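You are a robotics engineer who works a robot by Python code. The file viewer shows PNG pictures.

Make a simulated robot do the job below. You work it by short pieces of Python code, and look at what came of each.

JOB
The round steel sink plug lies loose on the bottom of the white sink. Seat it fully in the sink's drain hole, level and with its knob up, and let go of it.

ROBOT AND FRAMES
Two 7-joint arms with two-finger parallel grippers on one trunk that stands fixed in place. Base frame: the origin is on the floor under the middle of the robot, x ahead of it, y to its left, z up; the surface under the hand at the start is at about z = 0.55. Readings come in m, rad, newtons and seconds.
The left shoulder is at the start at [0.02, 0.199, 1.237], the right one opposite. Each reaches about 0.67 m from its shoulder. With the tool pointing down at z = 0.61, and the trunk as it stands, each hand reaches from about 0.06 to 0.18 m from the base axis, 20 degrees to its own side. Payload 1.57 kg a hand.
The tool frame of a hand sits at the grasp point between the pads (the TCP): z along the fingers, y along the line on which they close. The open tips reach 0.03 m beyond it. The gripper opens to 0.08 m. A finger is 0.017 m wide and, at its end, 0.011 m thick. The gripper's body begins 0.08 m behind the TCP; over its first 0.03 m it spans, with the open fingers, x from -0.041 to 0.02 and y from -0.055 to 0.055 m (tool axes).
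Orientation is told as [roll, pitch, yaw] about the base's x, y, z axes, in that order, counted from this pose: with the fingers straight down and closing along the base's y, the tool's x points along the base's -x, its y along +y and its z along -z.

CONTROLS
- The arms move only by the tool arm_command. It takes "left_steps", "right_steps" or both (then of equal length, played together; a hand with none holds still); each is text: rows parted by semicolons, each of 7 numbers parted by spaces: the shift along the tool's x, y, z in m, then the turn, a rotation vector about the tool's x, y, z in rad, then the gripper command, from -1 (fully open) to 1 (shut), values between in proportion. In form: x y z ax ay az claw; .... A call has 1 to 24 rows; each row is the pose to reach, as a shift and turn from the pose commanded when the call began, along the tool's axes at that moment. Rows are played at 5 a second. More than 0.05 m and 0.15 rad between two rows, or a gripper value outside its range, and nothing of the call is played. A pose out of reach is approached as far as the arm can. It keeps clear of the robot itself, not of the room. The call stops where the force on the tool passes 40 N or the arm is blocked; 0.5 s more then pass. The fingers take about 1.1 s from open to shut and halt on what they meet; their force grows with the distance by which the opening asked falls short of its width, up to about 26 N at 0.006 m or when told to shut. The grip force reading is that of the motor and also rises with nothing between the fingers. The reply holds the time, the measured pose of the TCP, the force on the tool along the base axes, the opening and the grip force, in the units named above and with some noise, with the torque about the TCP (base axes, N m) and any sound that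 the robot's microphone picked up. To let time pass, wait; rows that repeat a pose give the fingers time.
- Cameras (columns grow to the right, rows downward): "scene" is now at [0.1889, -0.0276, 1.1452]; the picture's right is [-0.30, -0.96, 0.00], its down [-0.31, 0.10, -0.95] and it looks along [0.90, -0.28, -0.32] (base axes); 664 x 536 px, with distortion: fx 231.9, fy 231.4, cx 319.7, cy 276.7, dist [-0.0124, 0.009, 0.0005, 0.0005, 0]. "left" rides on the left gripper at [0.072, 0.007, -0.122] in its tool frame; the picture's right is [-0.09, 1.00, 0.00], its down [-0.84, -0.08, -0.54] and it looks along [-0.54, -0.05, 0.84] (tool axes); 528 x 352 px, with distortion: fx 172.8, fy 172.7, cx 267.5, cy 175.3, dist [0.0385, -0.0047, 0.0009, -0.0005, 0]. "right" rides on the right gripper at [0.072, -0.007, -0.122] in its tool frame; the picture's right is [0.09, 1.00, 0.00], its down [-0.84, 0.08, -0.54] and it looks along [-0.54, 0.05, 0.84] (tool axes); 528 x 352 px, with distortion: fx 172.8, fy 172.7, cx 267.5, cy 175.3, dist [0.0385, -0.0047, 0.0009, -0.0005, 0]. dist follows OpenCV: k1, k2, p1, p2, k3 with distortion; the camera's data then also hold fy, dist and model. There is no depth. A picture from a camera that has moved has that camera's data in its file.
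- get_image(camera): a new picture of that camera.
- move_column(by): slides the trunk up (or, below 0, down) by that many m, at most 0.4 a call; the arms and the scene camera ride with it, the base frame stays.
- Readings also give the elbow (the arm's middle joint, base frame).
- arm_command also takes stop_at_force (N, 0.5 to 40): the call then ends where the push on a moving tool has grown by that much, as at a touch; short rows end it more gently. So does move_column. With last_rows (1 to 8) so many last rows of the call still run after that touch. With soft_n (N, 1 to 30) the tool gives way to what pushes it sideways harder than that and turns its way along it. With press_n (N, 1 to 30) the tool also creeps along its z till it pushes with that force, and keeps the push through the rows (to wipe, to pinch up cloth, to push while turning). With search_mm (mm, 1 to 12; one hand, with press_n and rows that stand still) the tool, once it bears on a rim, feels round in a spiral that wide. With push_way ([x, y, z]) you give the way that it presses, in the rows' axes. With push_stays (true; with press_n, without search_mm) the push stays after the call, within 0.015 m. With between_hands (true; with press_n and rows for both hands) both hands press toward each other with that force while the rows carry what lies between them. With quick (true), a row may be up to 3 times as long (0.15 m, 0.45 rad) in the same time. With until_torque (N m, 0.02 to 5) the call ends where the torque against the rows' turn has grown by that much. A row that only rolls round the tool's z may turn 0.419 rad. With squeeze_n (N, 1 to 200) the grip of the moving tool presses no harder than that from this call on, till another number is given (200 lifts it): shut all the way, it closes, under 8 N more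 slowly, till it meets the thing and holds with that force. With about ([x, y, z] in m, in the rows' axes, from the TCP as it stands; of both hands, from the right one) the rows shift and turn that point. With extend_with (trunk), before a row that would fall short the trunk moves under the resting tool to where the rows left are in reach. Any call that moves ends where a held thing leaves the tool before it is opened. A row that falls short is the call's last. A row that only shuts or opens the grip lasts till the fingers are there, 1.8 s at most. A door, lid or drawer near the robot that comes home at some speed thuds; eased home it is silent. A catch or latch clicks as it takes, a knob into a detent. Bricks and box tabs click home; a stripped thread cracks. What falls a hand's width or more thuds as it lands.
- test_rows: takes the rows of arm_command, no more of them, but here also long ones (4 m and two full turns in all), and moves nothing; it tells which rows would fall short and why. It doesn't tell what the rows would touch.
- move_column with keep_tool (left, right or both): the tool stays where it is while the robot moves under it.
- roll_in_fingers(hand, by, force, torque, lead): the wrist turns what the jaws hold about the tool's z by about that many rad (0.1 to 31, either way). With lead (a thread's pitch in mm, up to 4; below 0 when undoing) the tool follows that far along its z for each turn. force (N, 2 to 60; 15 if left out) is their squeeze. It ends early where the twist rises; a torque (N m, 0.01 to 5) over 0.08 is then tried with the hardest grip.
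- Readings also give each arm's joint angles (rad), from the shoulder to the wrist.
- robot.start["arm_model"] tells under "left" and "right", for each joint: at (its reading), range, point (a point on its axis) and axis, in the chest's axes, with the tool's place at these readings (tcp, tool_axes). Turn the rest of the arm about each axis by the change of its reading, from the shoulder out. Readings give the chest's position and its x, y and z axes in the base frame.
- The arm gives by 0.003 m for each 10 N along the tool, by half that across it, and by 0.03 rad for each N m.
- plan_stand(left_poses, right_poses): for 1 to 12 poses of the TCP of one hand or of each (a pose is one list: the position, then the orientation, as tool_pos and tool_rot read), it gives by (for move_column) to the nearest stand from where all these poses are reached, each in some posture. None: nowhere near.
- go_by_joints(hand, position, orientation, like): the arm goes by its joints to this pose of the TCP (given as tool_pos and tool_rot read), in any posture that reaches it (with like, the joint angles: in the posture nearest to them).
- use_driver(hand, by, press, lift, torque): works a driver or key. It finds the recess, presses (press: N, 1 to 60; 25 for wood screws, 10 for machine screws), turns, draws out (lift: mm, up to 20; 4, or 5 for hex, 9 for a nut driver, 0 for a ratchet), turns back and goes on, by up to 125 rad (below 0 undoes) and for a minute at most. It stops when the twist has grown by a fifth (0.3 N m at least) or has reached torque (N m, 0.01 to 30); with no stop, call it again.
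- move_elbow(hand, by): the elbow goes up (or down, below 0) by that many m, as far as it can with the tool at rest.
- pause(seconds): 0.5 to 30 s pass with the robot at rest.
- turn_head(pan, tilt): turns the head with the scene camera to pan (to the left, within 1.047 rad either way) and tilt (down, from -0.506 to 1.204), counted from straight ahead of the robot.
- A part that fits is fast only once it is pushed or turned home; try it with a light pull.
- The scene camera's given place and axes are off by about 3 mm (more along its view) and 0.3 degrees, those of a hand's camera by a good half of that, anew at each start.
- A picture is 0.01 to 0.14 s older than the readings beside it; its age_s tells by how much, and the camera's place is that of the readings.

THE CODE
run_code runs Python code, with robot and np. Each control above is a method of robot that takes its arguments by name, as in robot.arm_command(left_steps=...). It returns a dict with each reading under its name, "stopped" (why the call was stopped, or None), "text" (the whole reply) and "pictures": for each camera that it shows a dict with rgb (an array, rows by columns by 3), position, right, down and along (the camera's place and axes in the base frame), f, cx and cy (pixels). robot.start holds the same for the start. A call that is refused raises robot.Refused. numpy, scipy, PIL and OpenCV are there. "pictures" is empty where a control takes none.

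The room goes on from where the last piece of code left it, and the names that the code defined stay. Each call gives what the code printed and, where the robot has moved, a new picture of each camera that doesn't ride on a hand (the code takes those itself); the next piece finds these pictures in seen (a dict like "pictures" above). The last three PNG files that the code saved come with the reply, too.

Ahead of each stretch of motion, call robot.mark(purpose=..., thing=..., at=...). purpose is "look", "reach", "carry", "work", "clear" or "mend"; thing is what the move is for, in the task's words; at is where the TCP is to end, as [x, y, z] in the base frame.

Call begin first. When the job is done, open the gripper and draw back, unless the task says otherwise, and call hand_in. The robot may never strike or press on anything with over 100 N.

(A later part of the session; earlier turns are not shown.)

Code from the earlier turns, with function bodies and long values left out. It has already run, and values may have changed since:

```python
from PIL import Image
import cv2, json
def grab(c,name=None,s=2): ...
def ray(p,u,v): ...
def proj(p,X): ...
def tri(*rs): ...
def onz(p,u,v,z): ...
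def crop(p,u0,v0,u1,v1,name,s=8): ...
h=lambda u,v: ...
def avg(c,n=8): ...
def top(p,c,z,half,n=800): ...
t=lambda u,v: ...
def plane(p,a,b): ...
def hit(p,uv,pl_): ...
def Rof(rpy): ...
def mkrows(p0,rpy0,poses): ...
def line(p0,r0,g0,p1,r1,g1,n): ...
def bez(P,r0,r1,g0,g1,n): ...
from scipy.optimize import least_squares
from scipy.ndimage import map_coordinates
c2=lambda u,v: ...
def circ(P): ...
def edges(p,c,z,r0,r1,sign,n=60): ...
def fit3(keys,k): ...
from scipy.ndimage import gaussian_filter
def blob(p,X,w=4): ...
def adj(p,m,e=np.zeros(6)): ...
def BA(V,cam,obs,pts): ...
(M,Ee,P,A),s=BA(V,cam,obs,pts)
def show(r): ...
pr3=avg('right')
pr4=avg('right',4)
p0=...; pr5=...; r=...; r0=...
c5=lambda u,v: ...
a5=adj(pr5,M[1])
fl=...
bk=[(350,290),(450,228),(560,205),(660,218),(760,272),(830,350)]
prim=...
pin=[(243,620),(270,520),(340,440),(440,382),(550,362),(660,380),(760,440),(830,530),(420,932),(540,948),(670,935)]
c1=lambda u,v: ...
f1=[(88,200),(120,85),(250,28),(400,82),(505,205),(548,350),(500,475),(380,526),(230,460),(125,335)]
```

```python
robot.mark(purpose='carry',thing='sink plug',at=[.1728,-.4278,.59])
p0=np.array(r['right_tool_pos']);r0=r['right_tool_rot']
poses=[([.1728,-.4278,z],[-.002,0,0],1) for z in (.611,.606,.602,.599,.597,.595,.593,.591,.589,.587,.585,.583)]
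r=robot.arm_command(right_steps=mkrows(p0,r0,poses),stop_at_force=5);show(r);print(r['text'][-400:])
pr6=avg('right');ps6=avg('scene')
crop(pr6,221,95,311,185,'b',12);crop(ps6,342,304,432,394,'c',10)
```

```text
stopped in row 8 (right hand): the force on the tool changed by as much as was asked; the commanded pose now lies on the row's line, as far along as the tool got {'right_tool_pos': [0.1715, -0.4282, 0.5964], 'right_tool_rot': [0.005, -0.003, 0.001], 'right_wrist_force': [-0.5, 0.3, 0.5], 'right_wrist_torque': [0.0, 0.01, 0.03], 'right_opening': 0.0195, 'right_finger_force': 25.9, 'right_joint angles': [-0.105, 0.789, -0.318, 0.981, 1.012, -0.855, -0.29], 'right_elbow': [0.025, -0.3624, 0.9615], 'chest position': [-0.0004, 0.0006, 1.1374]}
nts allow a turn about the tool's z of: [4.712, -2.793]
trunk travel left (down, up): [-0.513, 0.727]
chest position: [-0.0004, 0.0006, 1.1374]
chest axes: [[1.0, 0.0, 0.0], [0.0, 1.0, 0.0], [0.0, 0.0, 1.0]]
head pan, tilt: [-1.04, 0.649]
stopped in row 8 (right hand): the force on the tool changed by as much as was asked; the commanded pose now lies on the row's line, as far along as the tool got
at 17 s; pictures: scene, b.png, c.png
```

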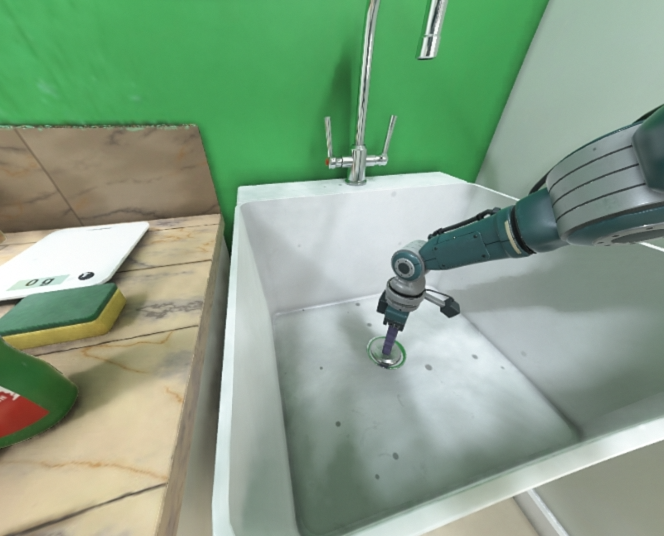

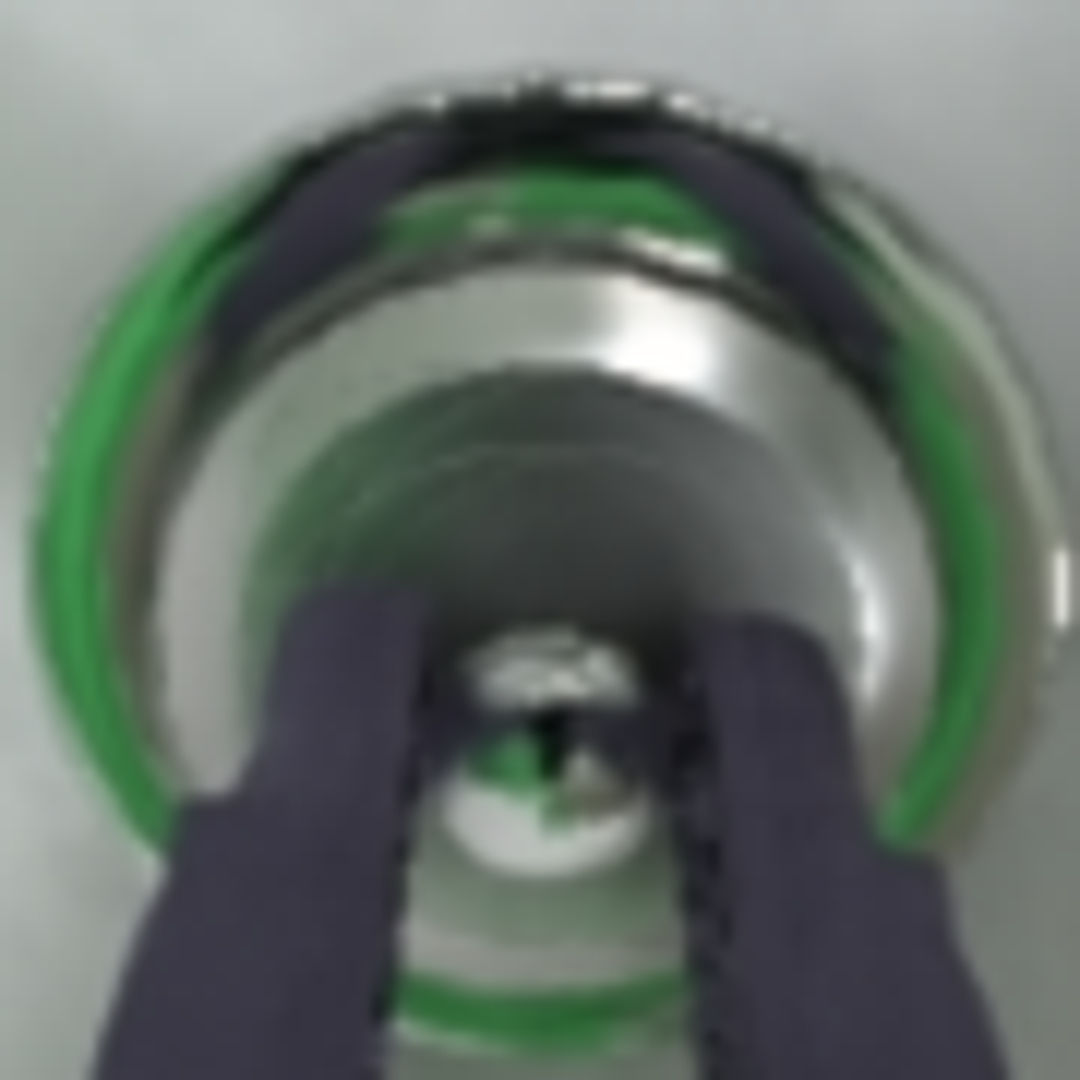

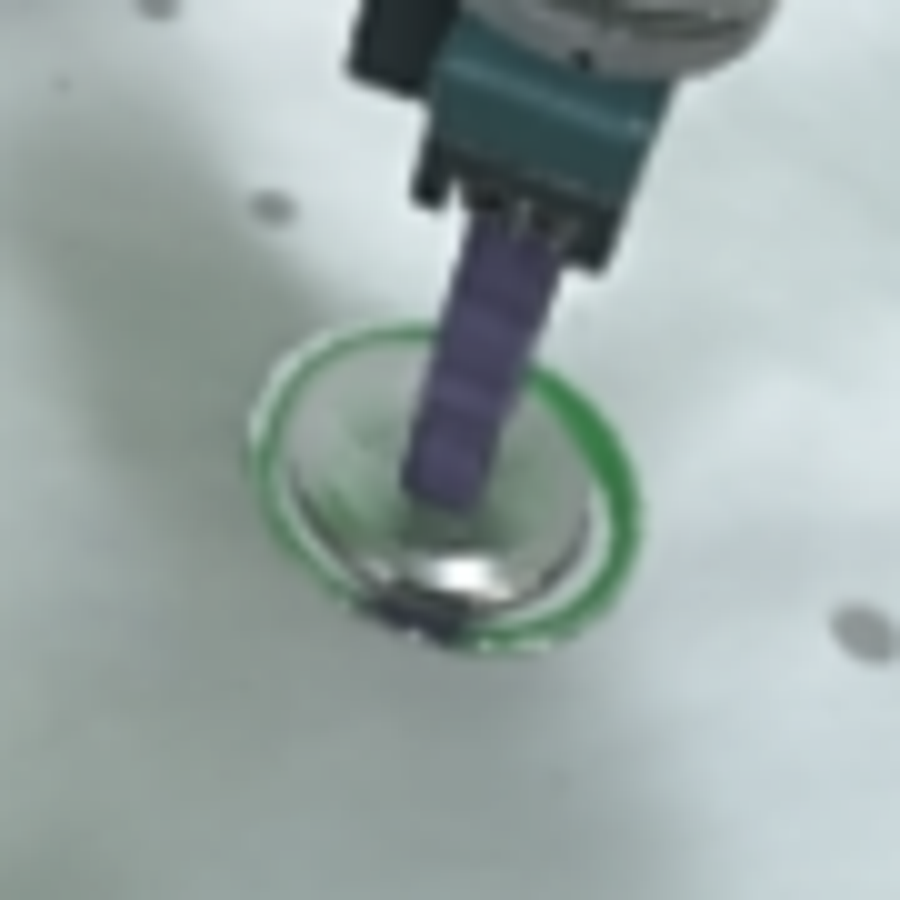

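```python
robot.mark(purpose='work',thing='sink plug',at=[.1718,-.4282,.594])
r=robot.arm_command(right_steps='; '.join(['0 0 0 0 0 0 1']*8),press_n=15);print(r['text'])
pr7=avg('right');ps7=avg('scene')
crop(pr7,221,95,311,185,'b',12);crop(ps7,342,304,432,394,'c',10)
```

```text
time_s: 18.7
left_tool_pos: [0.2219, 0.2392, 0.8492]
left_tool_rot: [0.0, 0.0, 0.001]
left_wrist_force: [0.8, -0.2, 0.2]
left_mean force: [-0.11, -0.1, 0.1]
left_wrist_torque: [0.0, -0.02, -0.01]
left_opening: 0.0802
left_finger_force: 0.1
left_joint angles: [0.866, 1.279, -1.201, 2.384, 1.215, -1.497, 1.08]
left_elbow: [0.0957, 0.4182, 1.0829]
right_tool_pos: [0.1716, -0.427, 0.5957]
right_tool_rot: [0.009, -0.003, 0.001]
right_wrist_force: [-2.4, 3.6, 13.3]
right_mean force: [-2.56, 3.16, 13.66]
right_wrist_torque: [0.12, 0.02, -0.02]
right_opening: 0.0195
right_finger_force: 26.0
right_joint angles: [-0.094, 0.784, -0.319, 0.962, 1.021, -0.855, -0.307]
right_elbow: [0.0274, -0.3574, 0.9618]
right joints allow a turn about the tool's z of: [4.538, -2.793]
trunk travel left (down, up): [-0.513, 0.727]
chest position: [-0.0006, 0.0004, 1.1375]
chest axes: [[1.0, 0.0, -0.0002], [0.0, 1.0, -0.0003], [0.0002, 0.0003, 1.0]]
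head pan, tilt: [-1.04, 0.649]
at 19 s; pictures: scene, b.png, c.png
```

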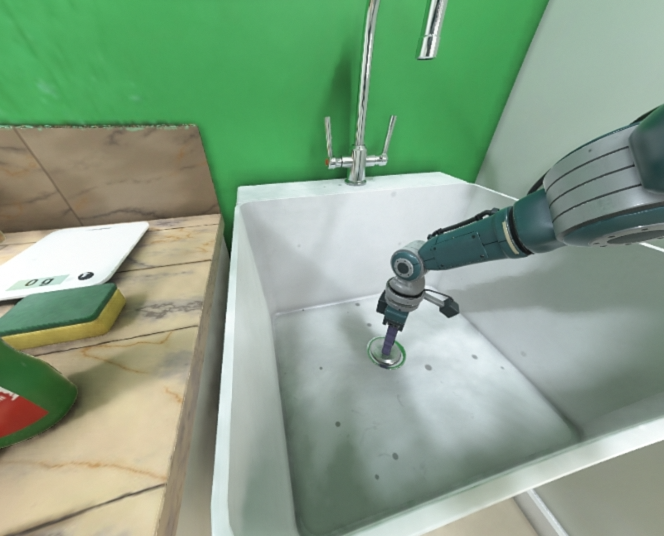

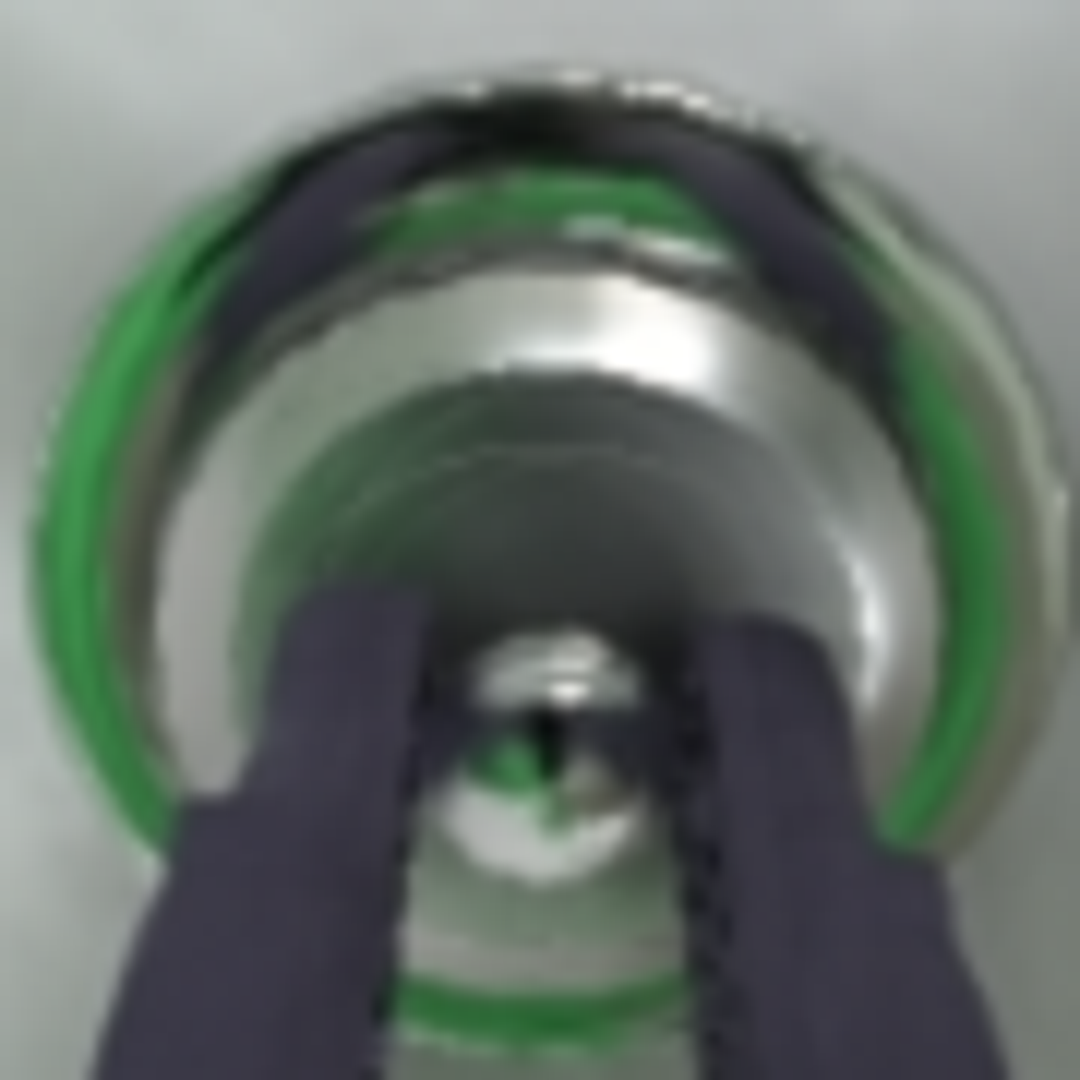

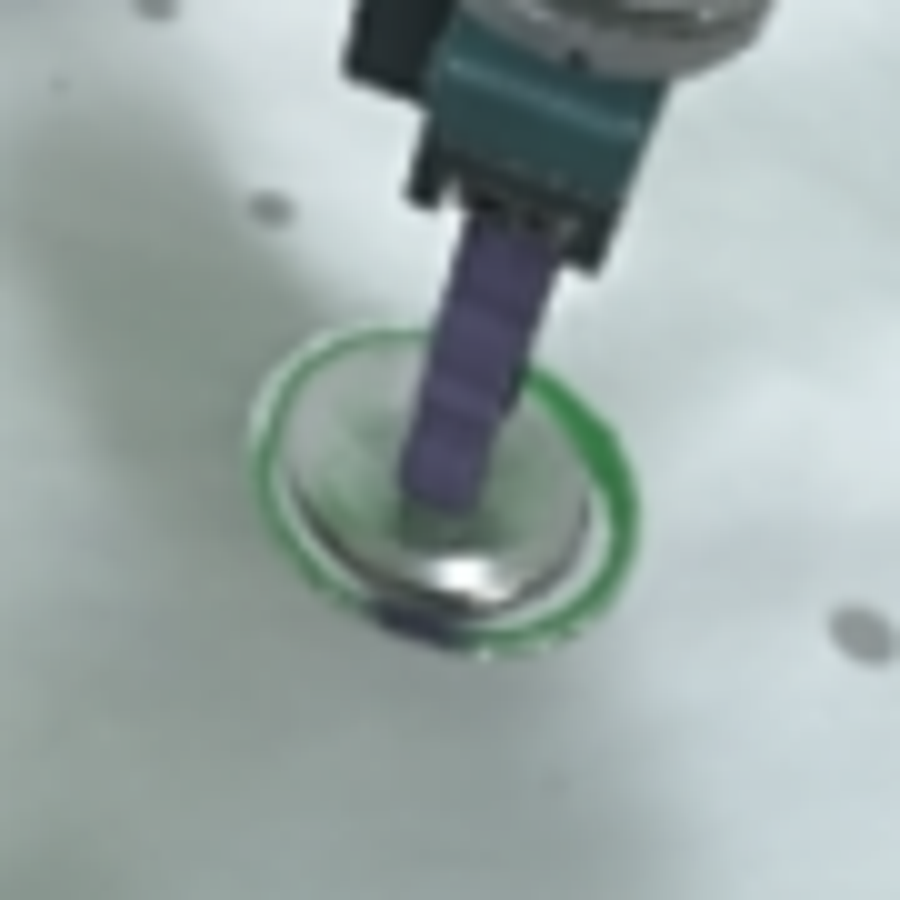

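```python
a7=adj(pr7,M[1])
fl7=[(150,860),(75,750),(28,570),(50,400),(130,260),(250,160),(400,90),(560,62),(700,85),(830,152),(950,262),(1030,400),(1072,560),(1050,720),(965,855),(420,1040),(540,1062),(670,1048)]
for z in (.551,.553,.555): print(z,'flange',circ([onz(a7,*c5(*a),z) for a in fl7]))
print('ball',onz(a7,*c5(546,757),.5754))
for z in (.557,.559,.561): print(z,'plug',circ([onz(a7,*c5(a[0]-3,a[1]+5),z) for a in prim]))
C=(.1722,-.4283)
ims=[top(p,C,.553,.055,500) for p in (A['pl'],A['pr1'],A['pr2'],A['ps2'],a5,a7)]
for im in ims:
    for rad in (.02,.03,.037,.045):
        for a in np.linspace(0,2*np.pi,36,endpoint=False): cv2.circle(im,(int(round(249.5+rad/.055*249.5*np.cos(a))),int(round(249.5+rad/.055*249.5*np.sin(a)))),1,(255,0,0),-1)
Image.fromarray(np.vstack([np.hstack(ims[:3]),np.hstack(ims[3:])])).save('a.png')
```

```text
0.551 flange (array([ 0.1733, -0.4287,  0.0451]), np.float64(0.0006417937193104145))
0.553 flange (array([ 0.1724, -0.4288,  0.0445]), np.float64(0.0006340687694742124))
0.555 flange (array([ 0.1716, -0.4289,  0.044 ]), np.float64(0.0006263450529651943))
ball [ 0.173  -0.4291  0.5754]
0.557 plug (array([ 0.174 , -0.4291,  0.0333]), np.float64(0.00034652128879860604))
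0.559 plug (array([ 0.1731, -0.4292,  0.0329]), np.float64(0.0003421733452168772))
0.561 plug (array([ 0.1722, -0.4292,  0.0325]), np.float64(0.00033782691171136374))
at 19 s; pictures: a.png
```

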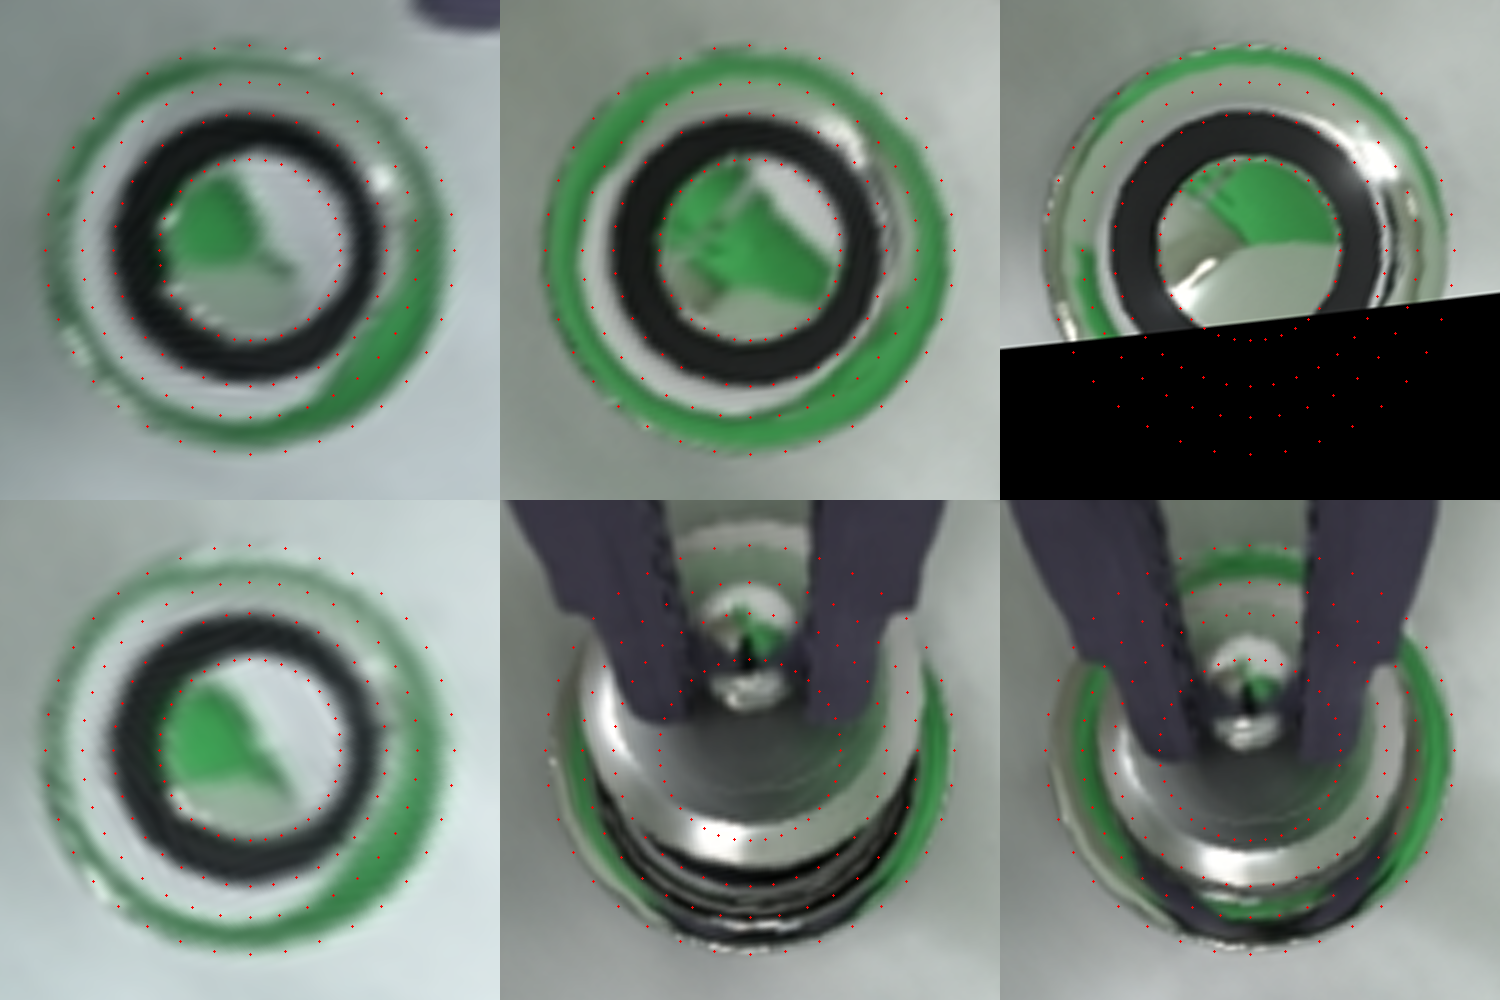

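```python
robot.mark(purpose='work',thing='sink plug',at=[.1718,-.428,.594])
r=robot.arm_command(right_steps='; '.join(['0 0 0 0 0 0 1']*4),press_n=24,search_mm=3);print(r['text'])
pr8=avg('right');ps8=avg('scene')
crop(pr8,221,95,311,185,'b',12);crop(ps8,342,304,432,394,'c',10)
```

```text
time_s: 35.3
left_tool_pos: [0.223, 0.2386, 0.8494]
left_tool_rot: [0.0, 0.0, 0.001]
left_wrist_force: [-0.3, 0.9, 0.4]
left_mean force: [-0.01, -0.01, -0.02]
left_wrist_torque: [0.01, 0.02, 0.0]
left_opening: 0.0802
left_finger_force: 0.0
left_joint angles: [0.866, 1.279, -1.201, 2.384, 1.215, -1.497, 1.08]
left_elbow: [0.0957, 0.4182, 1.0829]
right_tool_pos: [0.171, -0.4301, 0.5929]
right_tool_rot: [0.007, -0.01, -0.02]
right_wrist_force: [3.6, 0.4, 5.6]
right_mean force: [-0.92, -0.26, 7.55]
right_wrist_torque: [0.05, -0.04, -0.01]
right_opening: 0.0197
right_finger_force: 26.3
right_joint angles: [-0.103, 0.775, -0.3, 0.949, 1.018, -0.841, -0.305]
right_elbow: [0.0257, -0.3584, 0.9576]
right joints allow a turn about the tool's z of: [4.712, -2.793]
the right tool went since the first touch: [-0.0003, -0.0023, -0.0015]
trunk travel left (down, up): [-0.513, 0.727]
chest position: [0.0004, -0.0004, 1.138]
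chest axes: [[1.0, 0.0, 0.0008], [0.0, 1.0, -0.0003], [-0.0008, 0.0003, 1.0]]
head pan, tilt: [-1.04, 0.649]
at 35 s; pictures: scene, b.png, c.png
```

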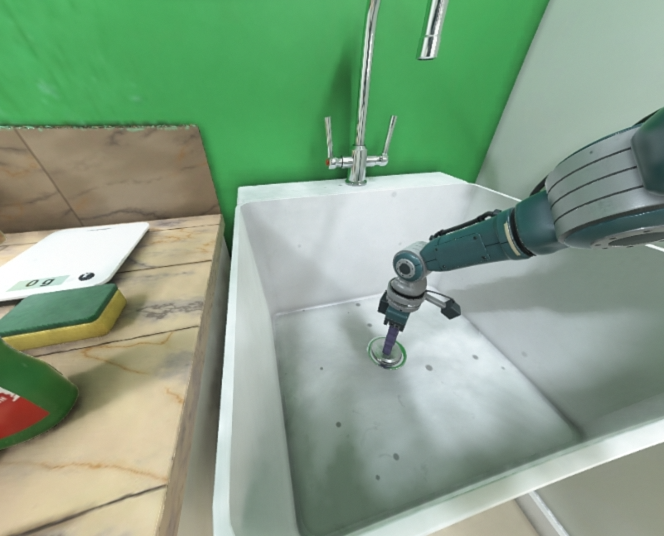

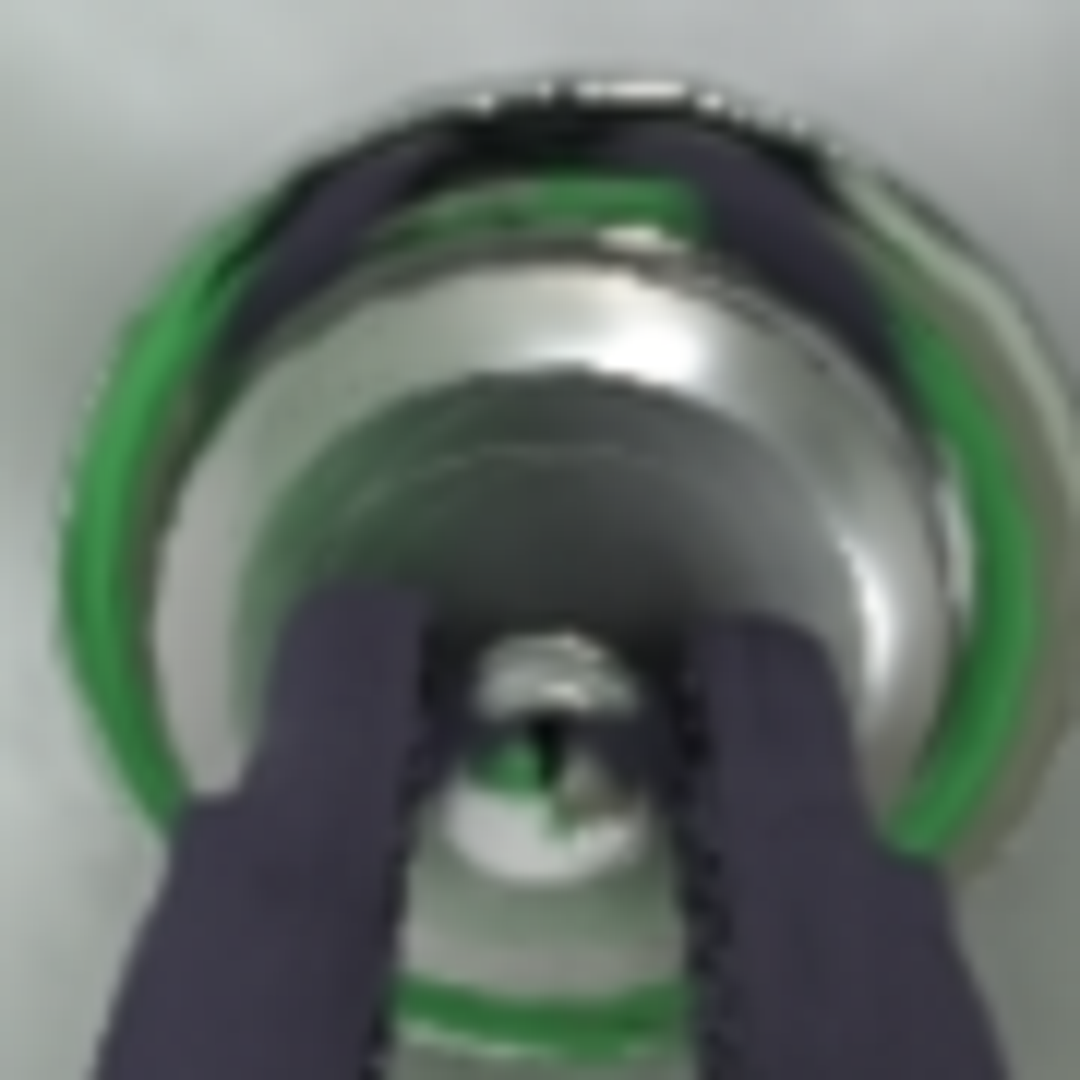

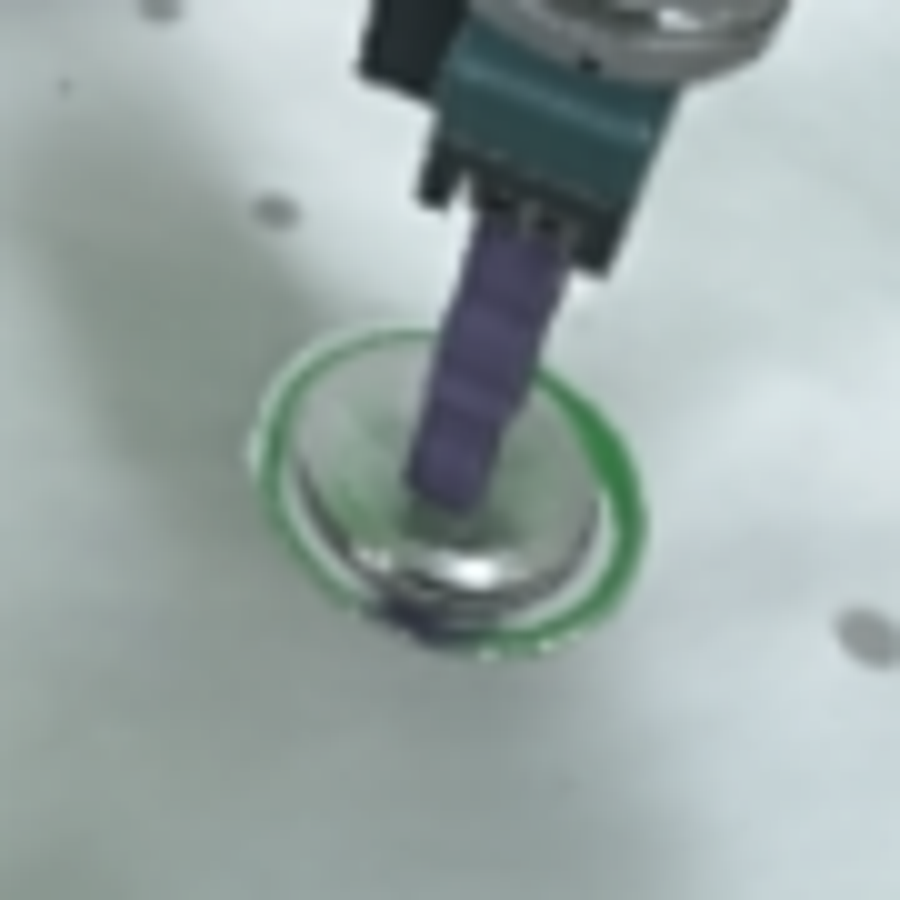

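```python
a8=adj(pr8,M[1]);a6=adj(pr6,M[1])
# compare floor-plane registration between views
def reg(pa,pb,z=.553):
    ga=gaussian_filter((pa['rgb'][...,1].astype(float)+pa['rgb'][...,0])/2,.8);gb=gaussian_filter((pb['rgb'][...,1].astype(float)+pb['rgb'][...,0])/2,.8)
    an=np.r_[np.linspace(np.radians(72),np.radians(288),150),np.linspace(-.2,.2,20)];rr=np.linspace(.041,.049,12)
    An,Rr=np.meshgrid(an,rr);D=np.stack([Rr.ravel()*np.cos(An.ravel()),Rr.ravel()*np.sin(An.ravel()),0*An.ravel()],1)+[.1724,-.4288,z]
    ua=proj(pa,D);va=map_coordinates(ga,[ua[:,1],ua[:,0]],order=3)
    def f(q):
        ub=proj(pb,D+q[:3]*1e-3);return map_coordinates(gb,[ub[:,1],ub[:,0]],order=3)*q[3]-va
    return least_squares(f,[0.1,0.1,0.1,1],diff_step=1e-2,loss='soft_l1',f_scale=5).x
print('flange shift 7->6',reg(a7,a6),'7->8',reg(a7,a8),'7->5',reg(a7,a5))
for nm,a in dict(a3=adj(pr3,M[1]),a5=a5,a6=a6,a7=a7,a8=a8).items():
    q={i:blob(a,P[i]) for i in (3,4,5)}
    X={i:onz(a,*b,.551) for i,b in q.items() if b is not None}
    print(nm,a['position'],X, np.linalg.norm(X[3]-X[4]) if 3 in X and 4 in X else None)
print('ball',onz(a8,*c5(546,760),.574))
ims=[np.array(Image.fromarray(p['rgb']).crop((215,92,320,190)).resize((735,686),Image.BICUBIC)) for p in (pr7,pr8)]
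Image.fromarray(np.hstack(ims)).save('a.png')
Image.fromarray(pr8['rgb']).resize((1584,1056),Image.BICUBIC).save('b.png')
```

```text
flange shift 7->6 [-0.3612  0.2729  0.2294  0.9999] 7->8 [-0.4888  0.5793 -0.6768  0.9961] 7->5 [-0.1961  0.0822 -2.3783  1.0646]
a3 [ 0.1969 -0.3566  0.7185] {4: array([ 0.2334, -0.4857,  0.551 ]), 5: array([ 0.289 , -0.5402,  0.551 ])} None
a5 [ 0.1006 -0.4337  0.7395] {3: array([ 0.2003, -0.2372,  0.551 ]), 4: array([ 0.2345, -0.486 ,  0.551 ]), 5: array([ 0.2899, -0.5402,  0.551 ])} 0.25117115215606106
a6 [ 0.0995 -0.4344  0.7193] {3: array([ 0.2011, -0.2366,  0.551 ]), 4: array([ 0.2349, -0.4864,  0.551 ]), 5: array([ 0.2906, -0.5399,  0.551 ])} 0.25208130956316105
a7 [ 0.1001 -0.4357  0.7185] {3: array([ 0.2016, -0.2357,  0.551 ]), 4: array([ 0.2351, -0.4868,  0.551 ]), 5: array([ 0.2903, -0.5408,  0.551 ])} 0.25330467421877617
a8 [ 0.0984 -0.4354  0.7162] {3: array([ 0.2004, -0.2356,  0.551 ]), 4: array([ 0.2343, -0.4864,  0.551 ]), 5: array([ 0.289 , -0.5402,  0.551 ])} 0.25307642289577087
ball [ 0.1725 -0.4309  0.574 ]
at 35 s; pictures: a.png, b.png
```

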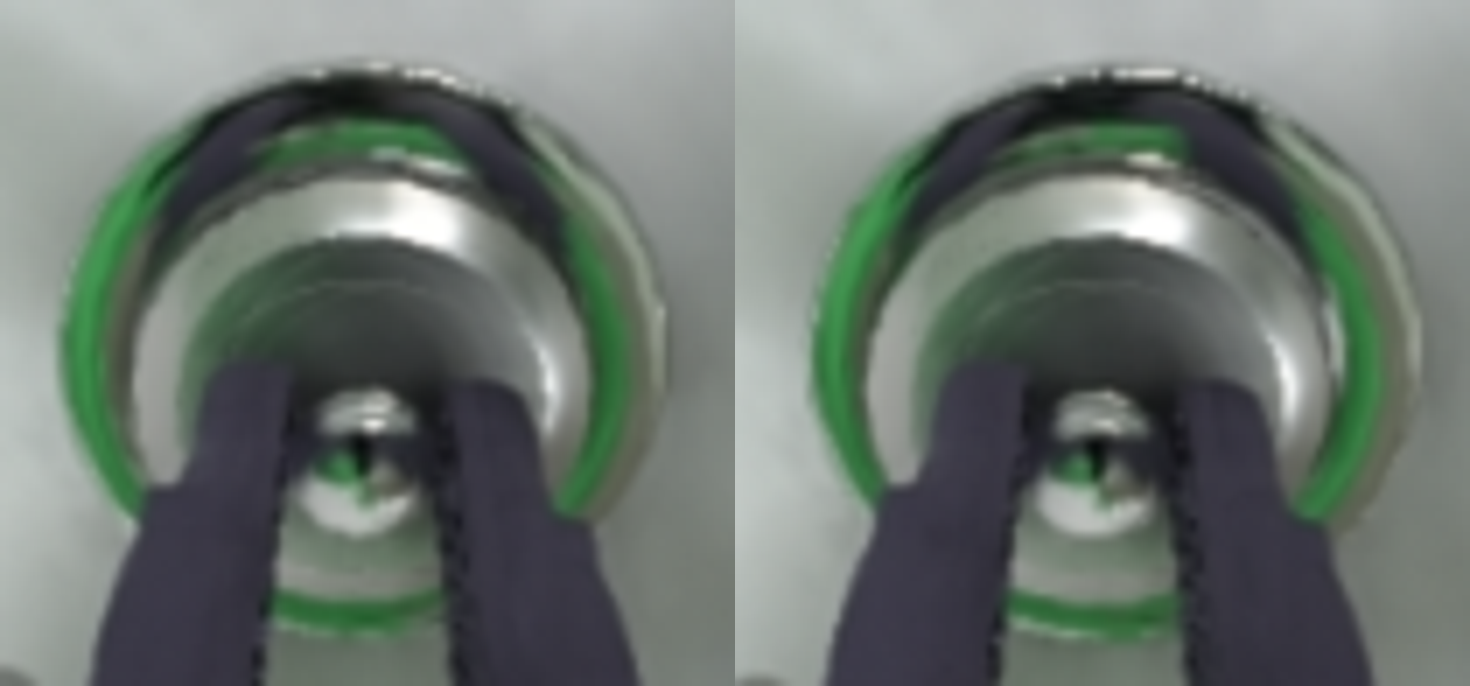

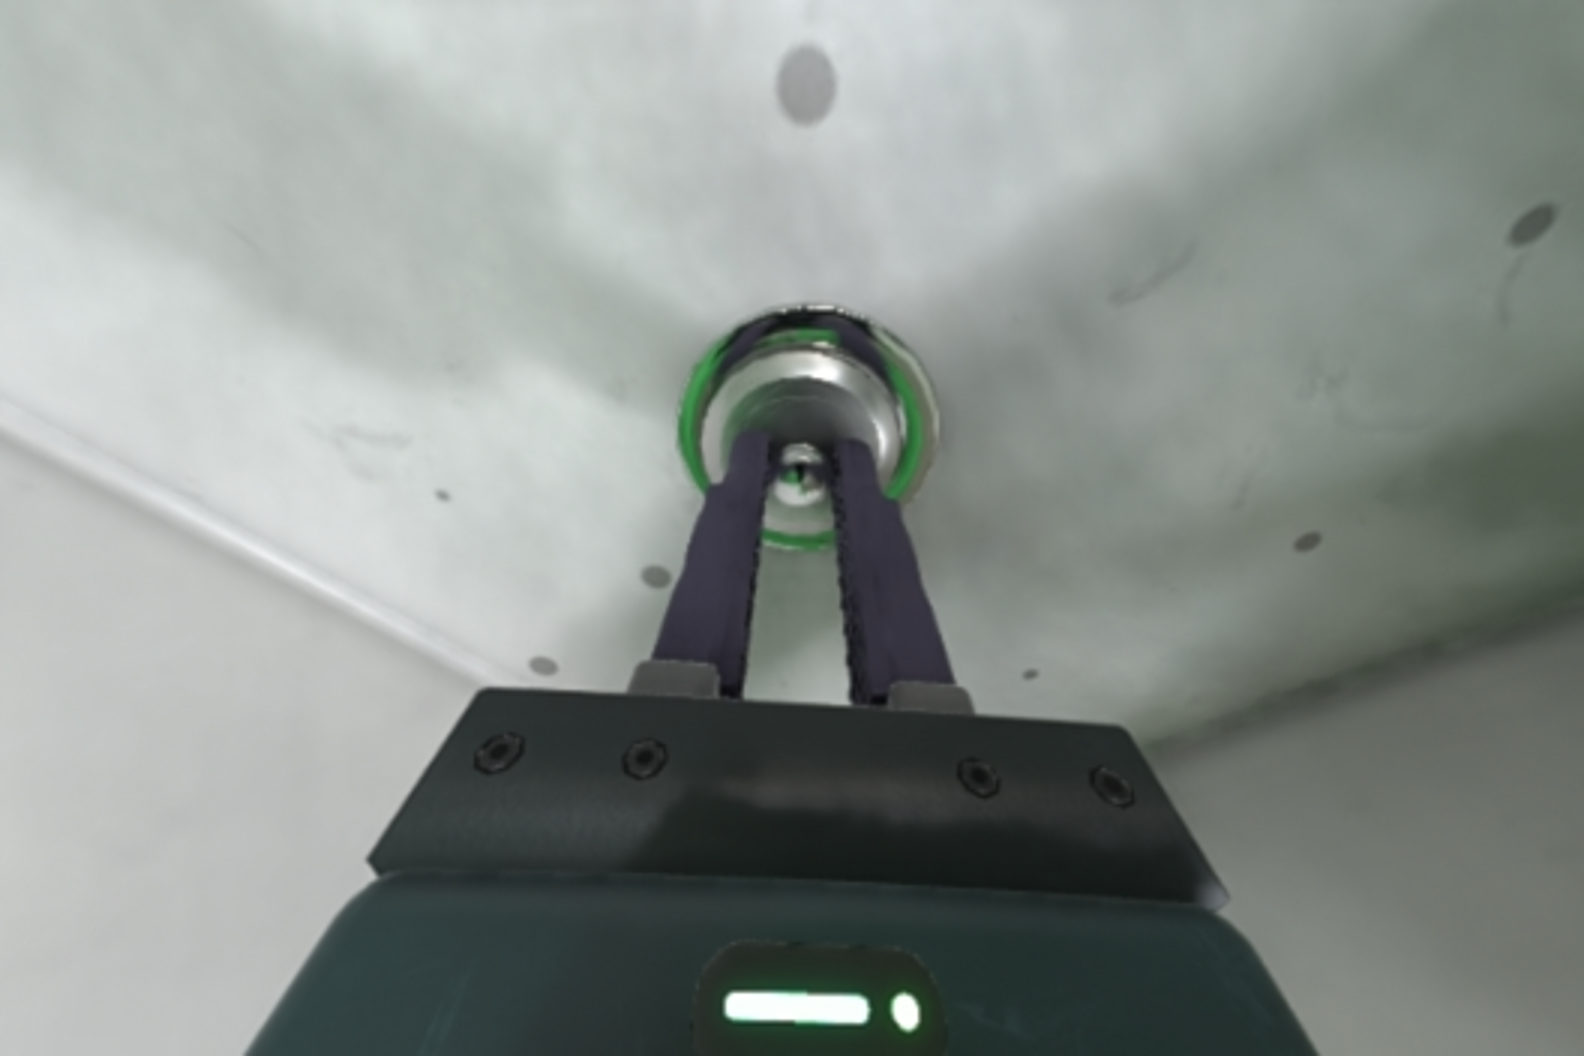

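```python
p0=np.array(r['right_tool_pos']);r0=np.array(r['right_tool_rot'])
tg=p0+[.0002,.0030,0]
robot.mark(purpose='work',thing='sink plug',at=tg.tolist())
r=robot.arm_command(right_steps=mkrows(p0,r0,line(p0,r0,1,tg,[.003,-.003,r0[2]],1,3)));show(r)
r=robot.arm_command(right_steps='; '.join(['0 0 0 0 0 0 1']*6),press_n=25);print(r['text'])
pr9=avg('right');a9=adj(pr9,M[1])
crop(pr9,221,95,311,185,'b',12)
print('7->9',reg(a7,a9))
```

```text
None {'right_tool_pos': [0.1713, -0.4288, 0.5957], 'right_tool_rot': [-0.004, 0.0, -0.004], 'right_wrist_force': [1.3, -2.5, 3.6], 'right_wrist_torque': [0.02, -0.08, -0.07], 'right_opening': 0.0197, 'right_finger_force': 26.2, 'right_joint angles': [-0.099, 0.775, -0.312, 0.965, 0.993, -0.853, -0.288], 'right_elbow': [0.0257, -0.3584, 0.9576], 'chest position': [0.0001, -0.0009, 1.1379]}
time_s: 37.7
left_tool_pos: [0.2221, 0.2382, 0.8498]
left_tool_rot: [-0.002, 0.0, 0.001]
left_wrist_force: [-0.2, 0.5, 0.5]
left_mean force: [0.09, -0.13, -0.03]
left_wrist_torque: [0.02, 0.02, 0.02]
left_opening: 0.0802
left_finger_force: 0.1
left_joint angles: [0.866, 1.279, -1.201, 2.384, 1.213, -1.497, 1.08]
left_elbow: [0.0957, 0.4182, 1.0829]
right_tool_pos: [0.1715, -0.4287, 0.5879]
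right_tool_rot: [0.0, 0.0, -0.005]
right_wrist_force: [-0.9, 2.0, 18.5]
right_mean force: [-1.09, 2.72, 17.84]
right_wrist_torque: [0.04, -0.05, -0.05]
right_opening: 0.0194
right_finger_force: 25.6
right_joint angles: [-0.07, 0.75, -0.318, 0.902, 1.002, -0.836, -0.33]
right_elbow: [0.0282, -0.3556, 0.9554]
right joints allow a turn about the tool's z of: [4.538, -2.793]
trunk travel left (down, up): [-0.513, 0.727]
chest position: [-0.0001, -0.0007, 1.1368]
chest axes: [[1.0, 0.0, 0.0005], [0.0, 1.0, -0.001], [-0.0005, 0.001, 1.0]]
head pan, tilt: [-1.04, 0.649]
7->9 [ 0.6908  0.9775 -1.4931  1.027 ]
at 38 s; pictures: scene, b.png
```

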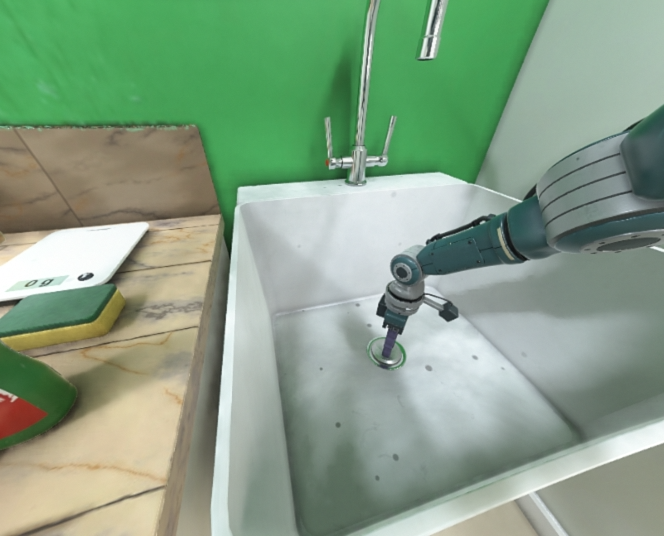

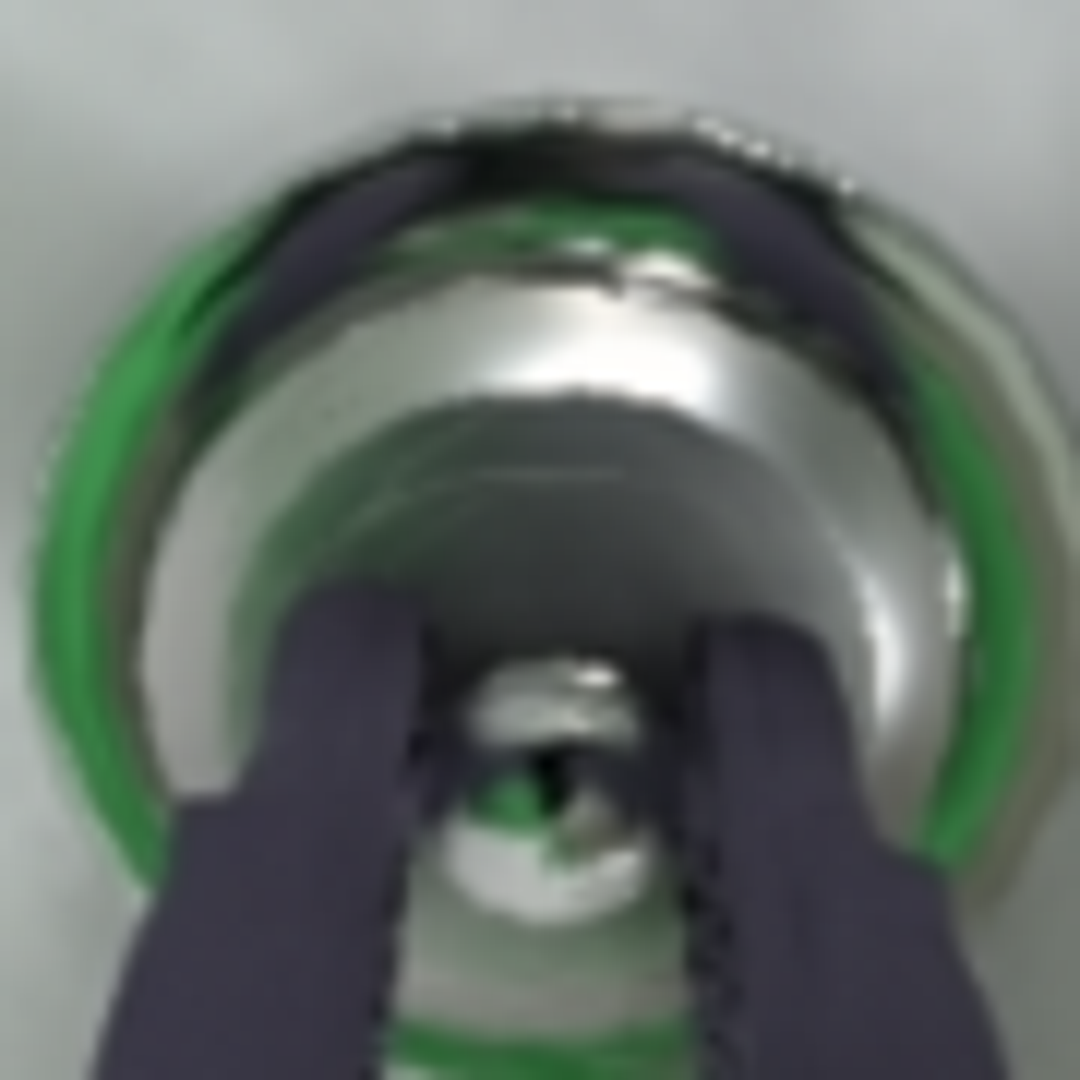

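```python
fl9=[(150,895),(70,780),(26,600),(45,450),(120,310),(250,195),(400,122),(570,95),(710,118),(850,188),(970,300),(1055,440),(1070,770),(985,890)]
pr9r=[(140,660),(165,520),(230,410),(330,330),(440,288),(560,277),(690,303),(810,372),(905,480),(950,600),(957,700),(925,830),(165,795),(410,1012),(540,1035),(680,1020)]
pi9=[(228,650),(255,545),(330,465),(440,405),(560,390),(670,408),(775,470),(848,565),(420,972),(540,993),(670,978)]
for z in (.551,.553): print(z,'flange',circ([onz(a9,*c5(*a),z) for a in fl9]))
for z in (.554,.556,.558,.56,.562): print(z,'plug',circ([onz(a9,*c5(*a),z) for a in pr9r])[0],circ([onz(a9,*c5(*a),z) for a in pi9])[0])
for z in(.572,.574,.576):print('ball',onz(a9,*c5(550,792),z))
ps9=avg('scene');crop(ps9,342,304,432,394,'c',10)
```

```text
0.551 flange (array([ 0.1723, -0.4284,  0.0437]), np.float64(0.0005332676971988744))
0.553 flange (array([ 0.1714, -0.4285,  0.0431]), np.float64(0.0005265553823025235))
0.554 plug [ 0.1742 -0.4291  0.0338] [ 0.1761 -0.4287  0.0276]
0.556 plug [ 0.1733 -0.4292  0.0334] [ 0.1751 -0.4288  0.0272]
0.558 plug [ 0.1724 -0.4292  0.033 ] [ 0.1742 -0.4289  0.0268]
0.56 plug [ 0.1714 -0.4293  0.0325] [ 0.1732 -0.4289  0.0265]
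0.562 plug [ 0.1705 -0.4293  0.0321] [ 0.1722 -0.429   0.0261]
ball [ 0.1734 -0.4289  0.572 ]
ball [ 0.1724 -0.4289  0.574 ]
ball [ 0.1713 -0.429   0.576 ]
at 38 s; pictures: c.png
```

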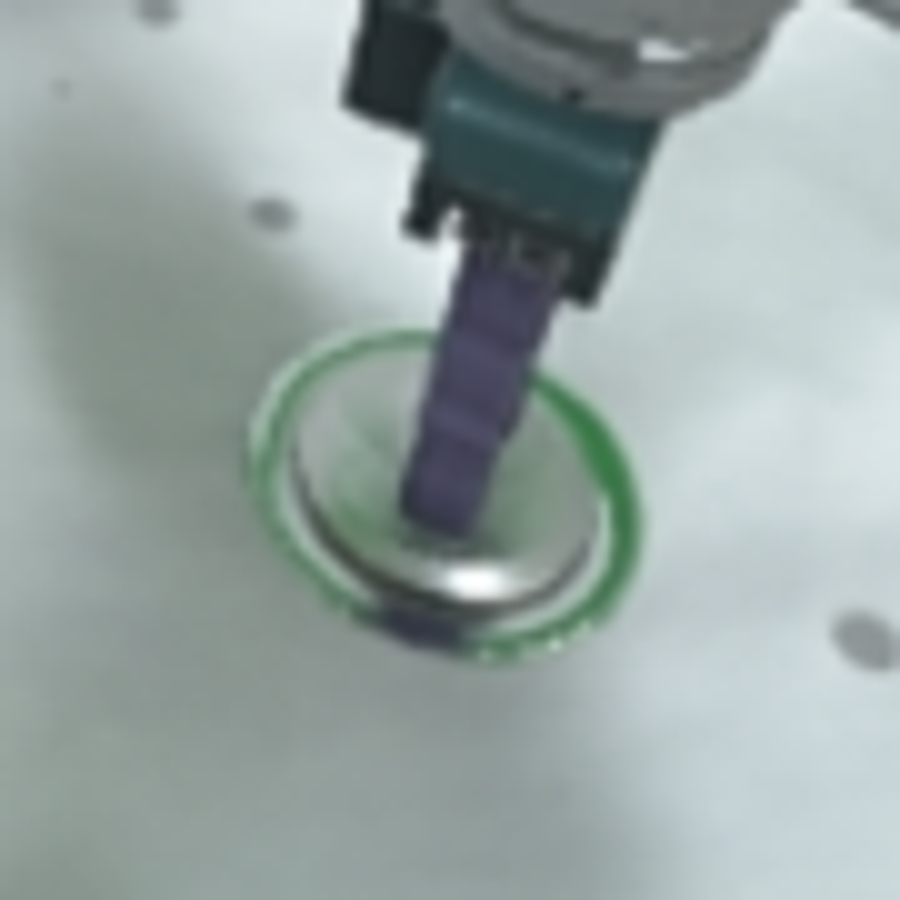

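```python
q=robot.get_image(camera='right');print(q['text']);print([k for k in q])
```

```text
taken
['stopped', 'text', 'taken', 'pictures']
at 38 s; pictures: none, as the robot has not moved
```

```python
r=robot.pause(seconds=.5);show(r)
F=r.get('right_mean force',r['right_wrist_force'])[2]
robot.mark(purpose='clear',thing='sink plug',at=[.185,-.39,.76])
if F>4:
    dz=(F-2)*.0003
    r=robot.arm_command(right_steps=f'0 0 {-dz/2:.5f} 0 0 0 1; 0 0 {-dz:.5f} 0 0 0 1');show(r)
pr10=avg('right',4);crop(pr10,221,95,311,185,'b',12)
```

```text
None {'right_tool_pos': [0.1715, -0.4287, 0.5879], 'right_tool_rot': [0.0, 0.0, -0.003], 'right_wrist_force': [-0.4, 0.9, 19.4], 'right_mean force': [-0.86, 1.98, 19.22], 'right_wrist_torque': [0.04, -0.04, -0.02], 'right_opening': 0.0192, 'right_finger_force': 25.8, 'right_joint angles': [-0.07, 0.75, -0.318, 0.902, 1.002, -0.836, -0.332], 'right_elbow': [0.0282, -0.3556, 0.9554], 'chest position': [-0.0002, -0.0007, 1.1368]}
None {'right_tool_pos': [0.1694, -0.4286, 0.5883], 'right_tool_rot': [-0.002, 0.0, -0.003], 'right_wrist_force': [0.3, -0.4, 2.9], 'right_wrist_torque': [-0.02, -0.06, 0.0], 'right_opening': 0.0192, 'right_finger_force': 26.0, 'right_joint angles': [-0.084, 0.756, -0.316, 0.92, 0.998, -0.836, -0.319], 'right_elbow': [0.0284, -0.3589, 0.9542], 'chest position': [-0.0004, 0.0007, 1.1379]}
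at 39 s; pictures: scene, b.png
```

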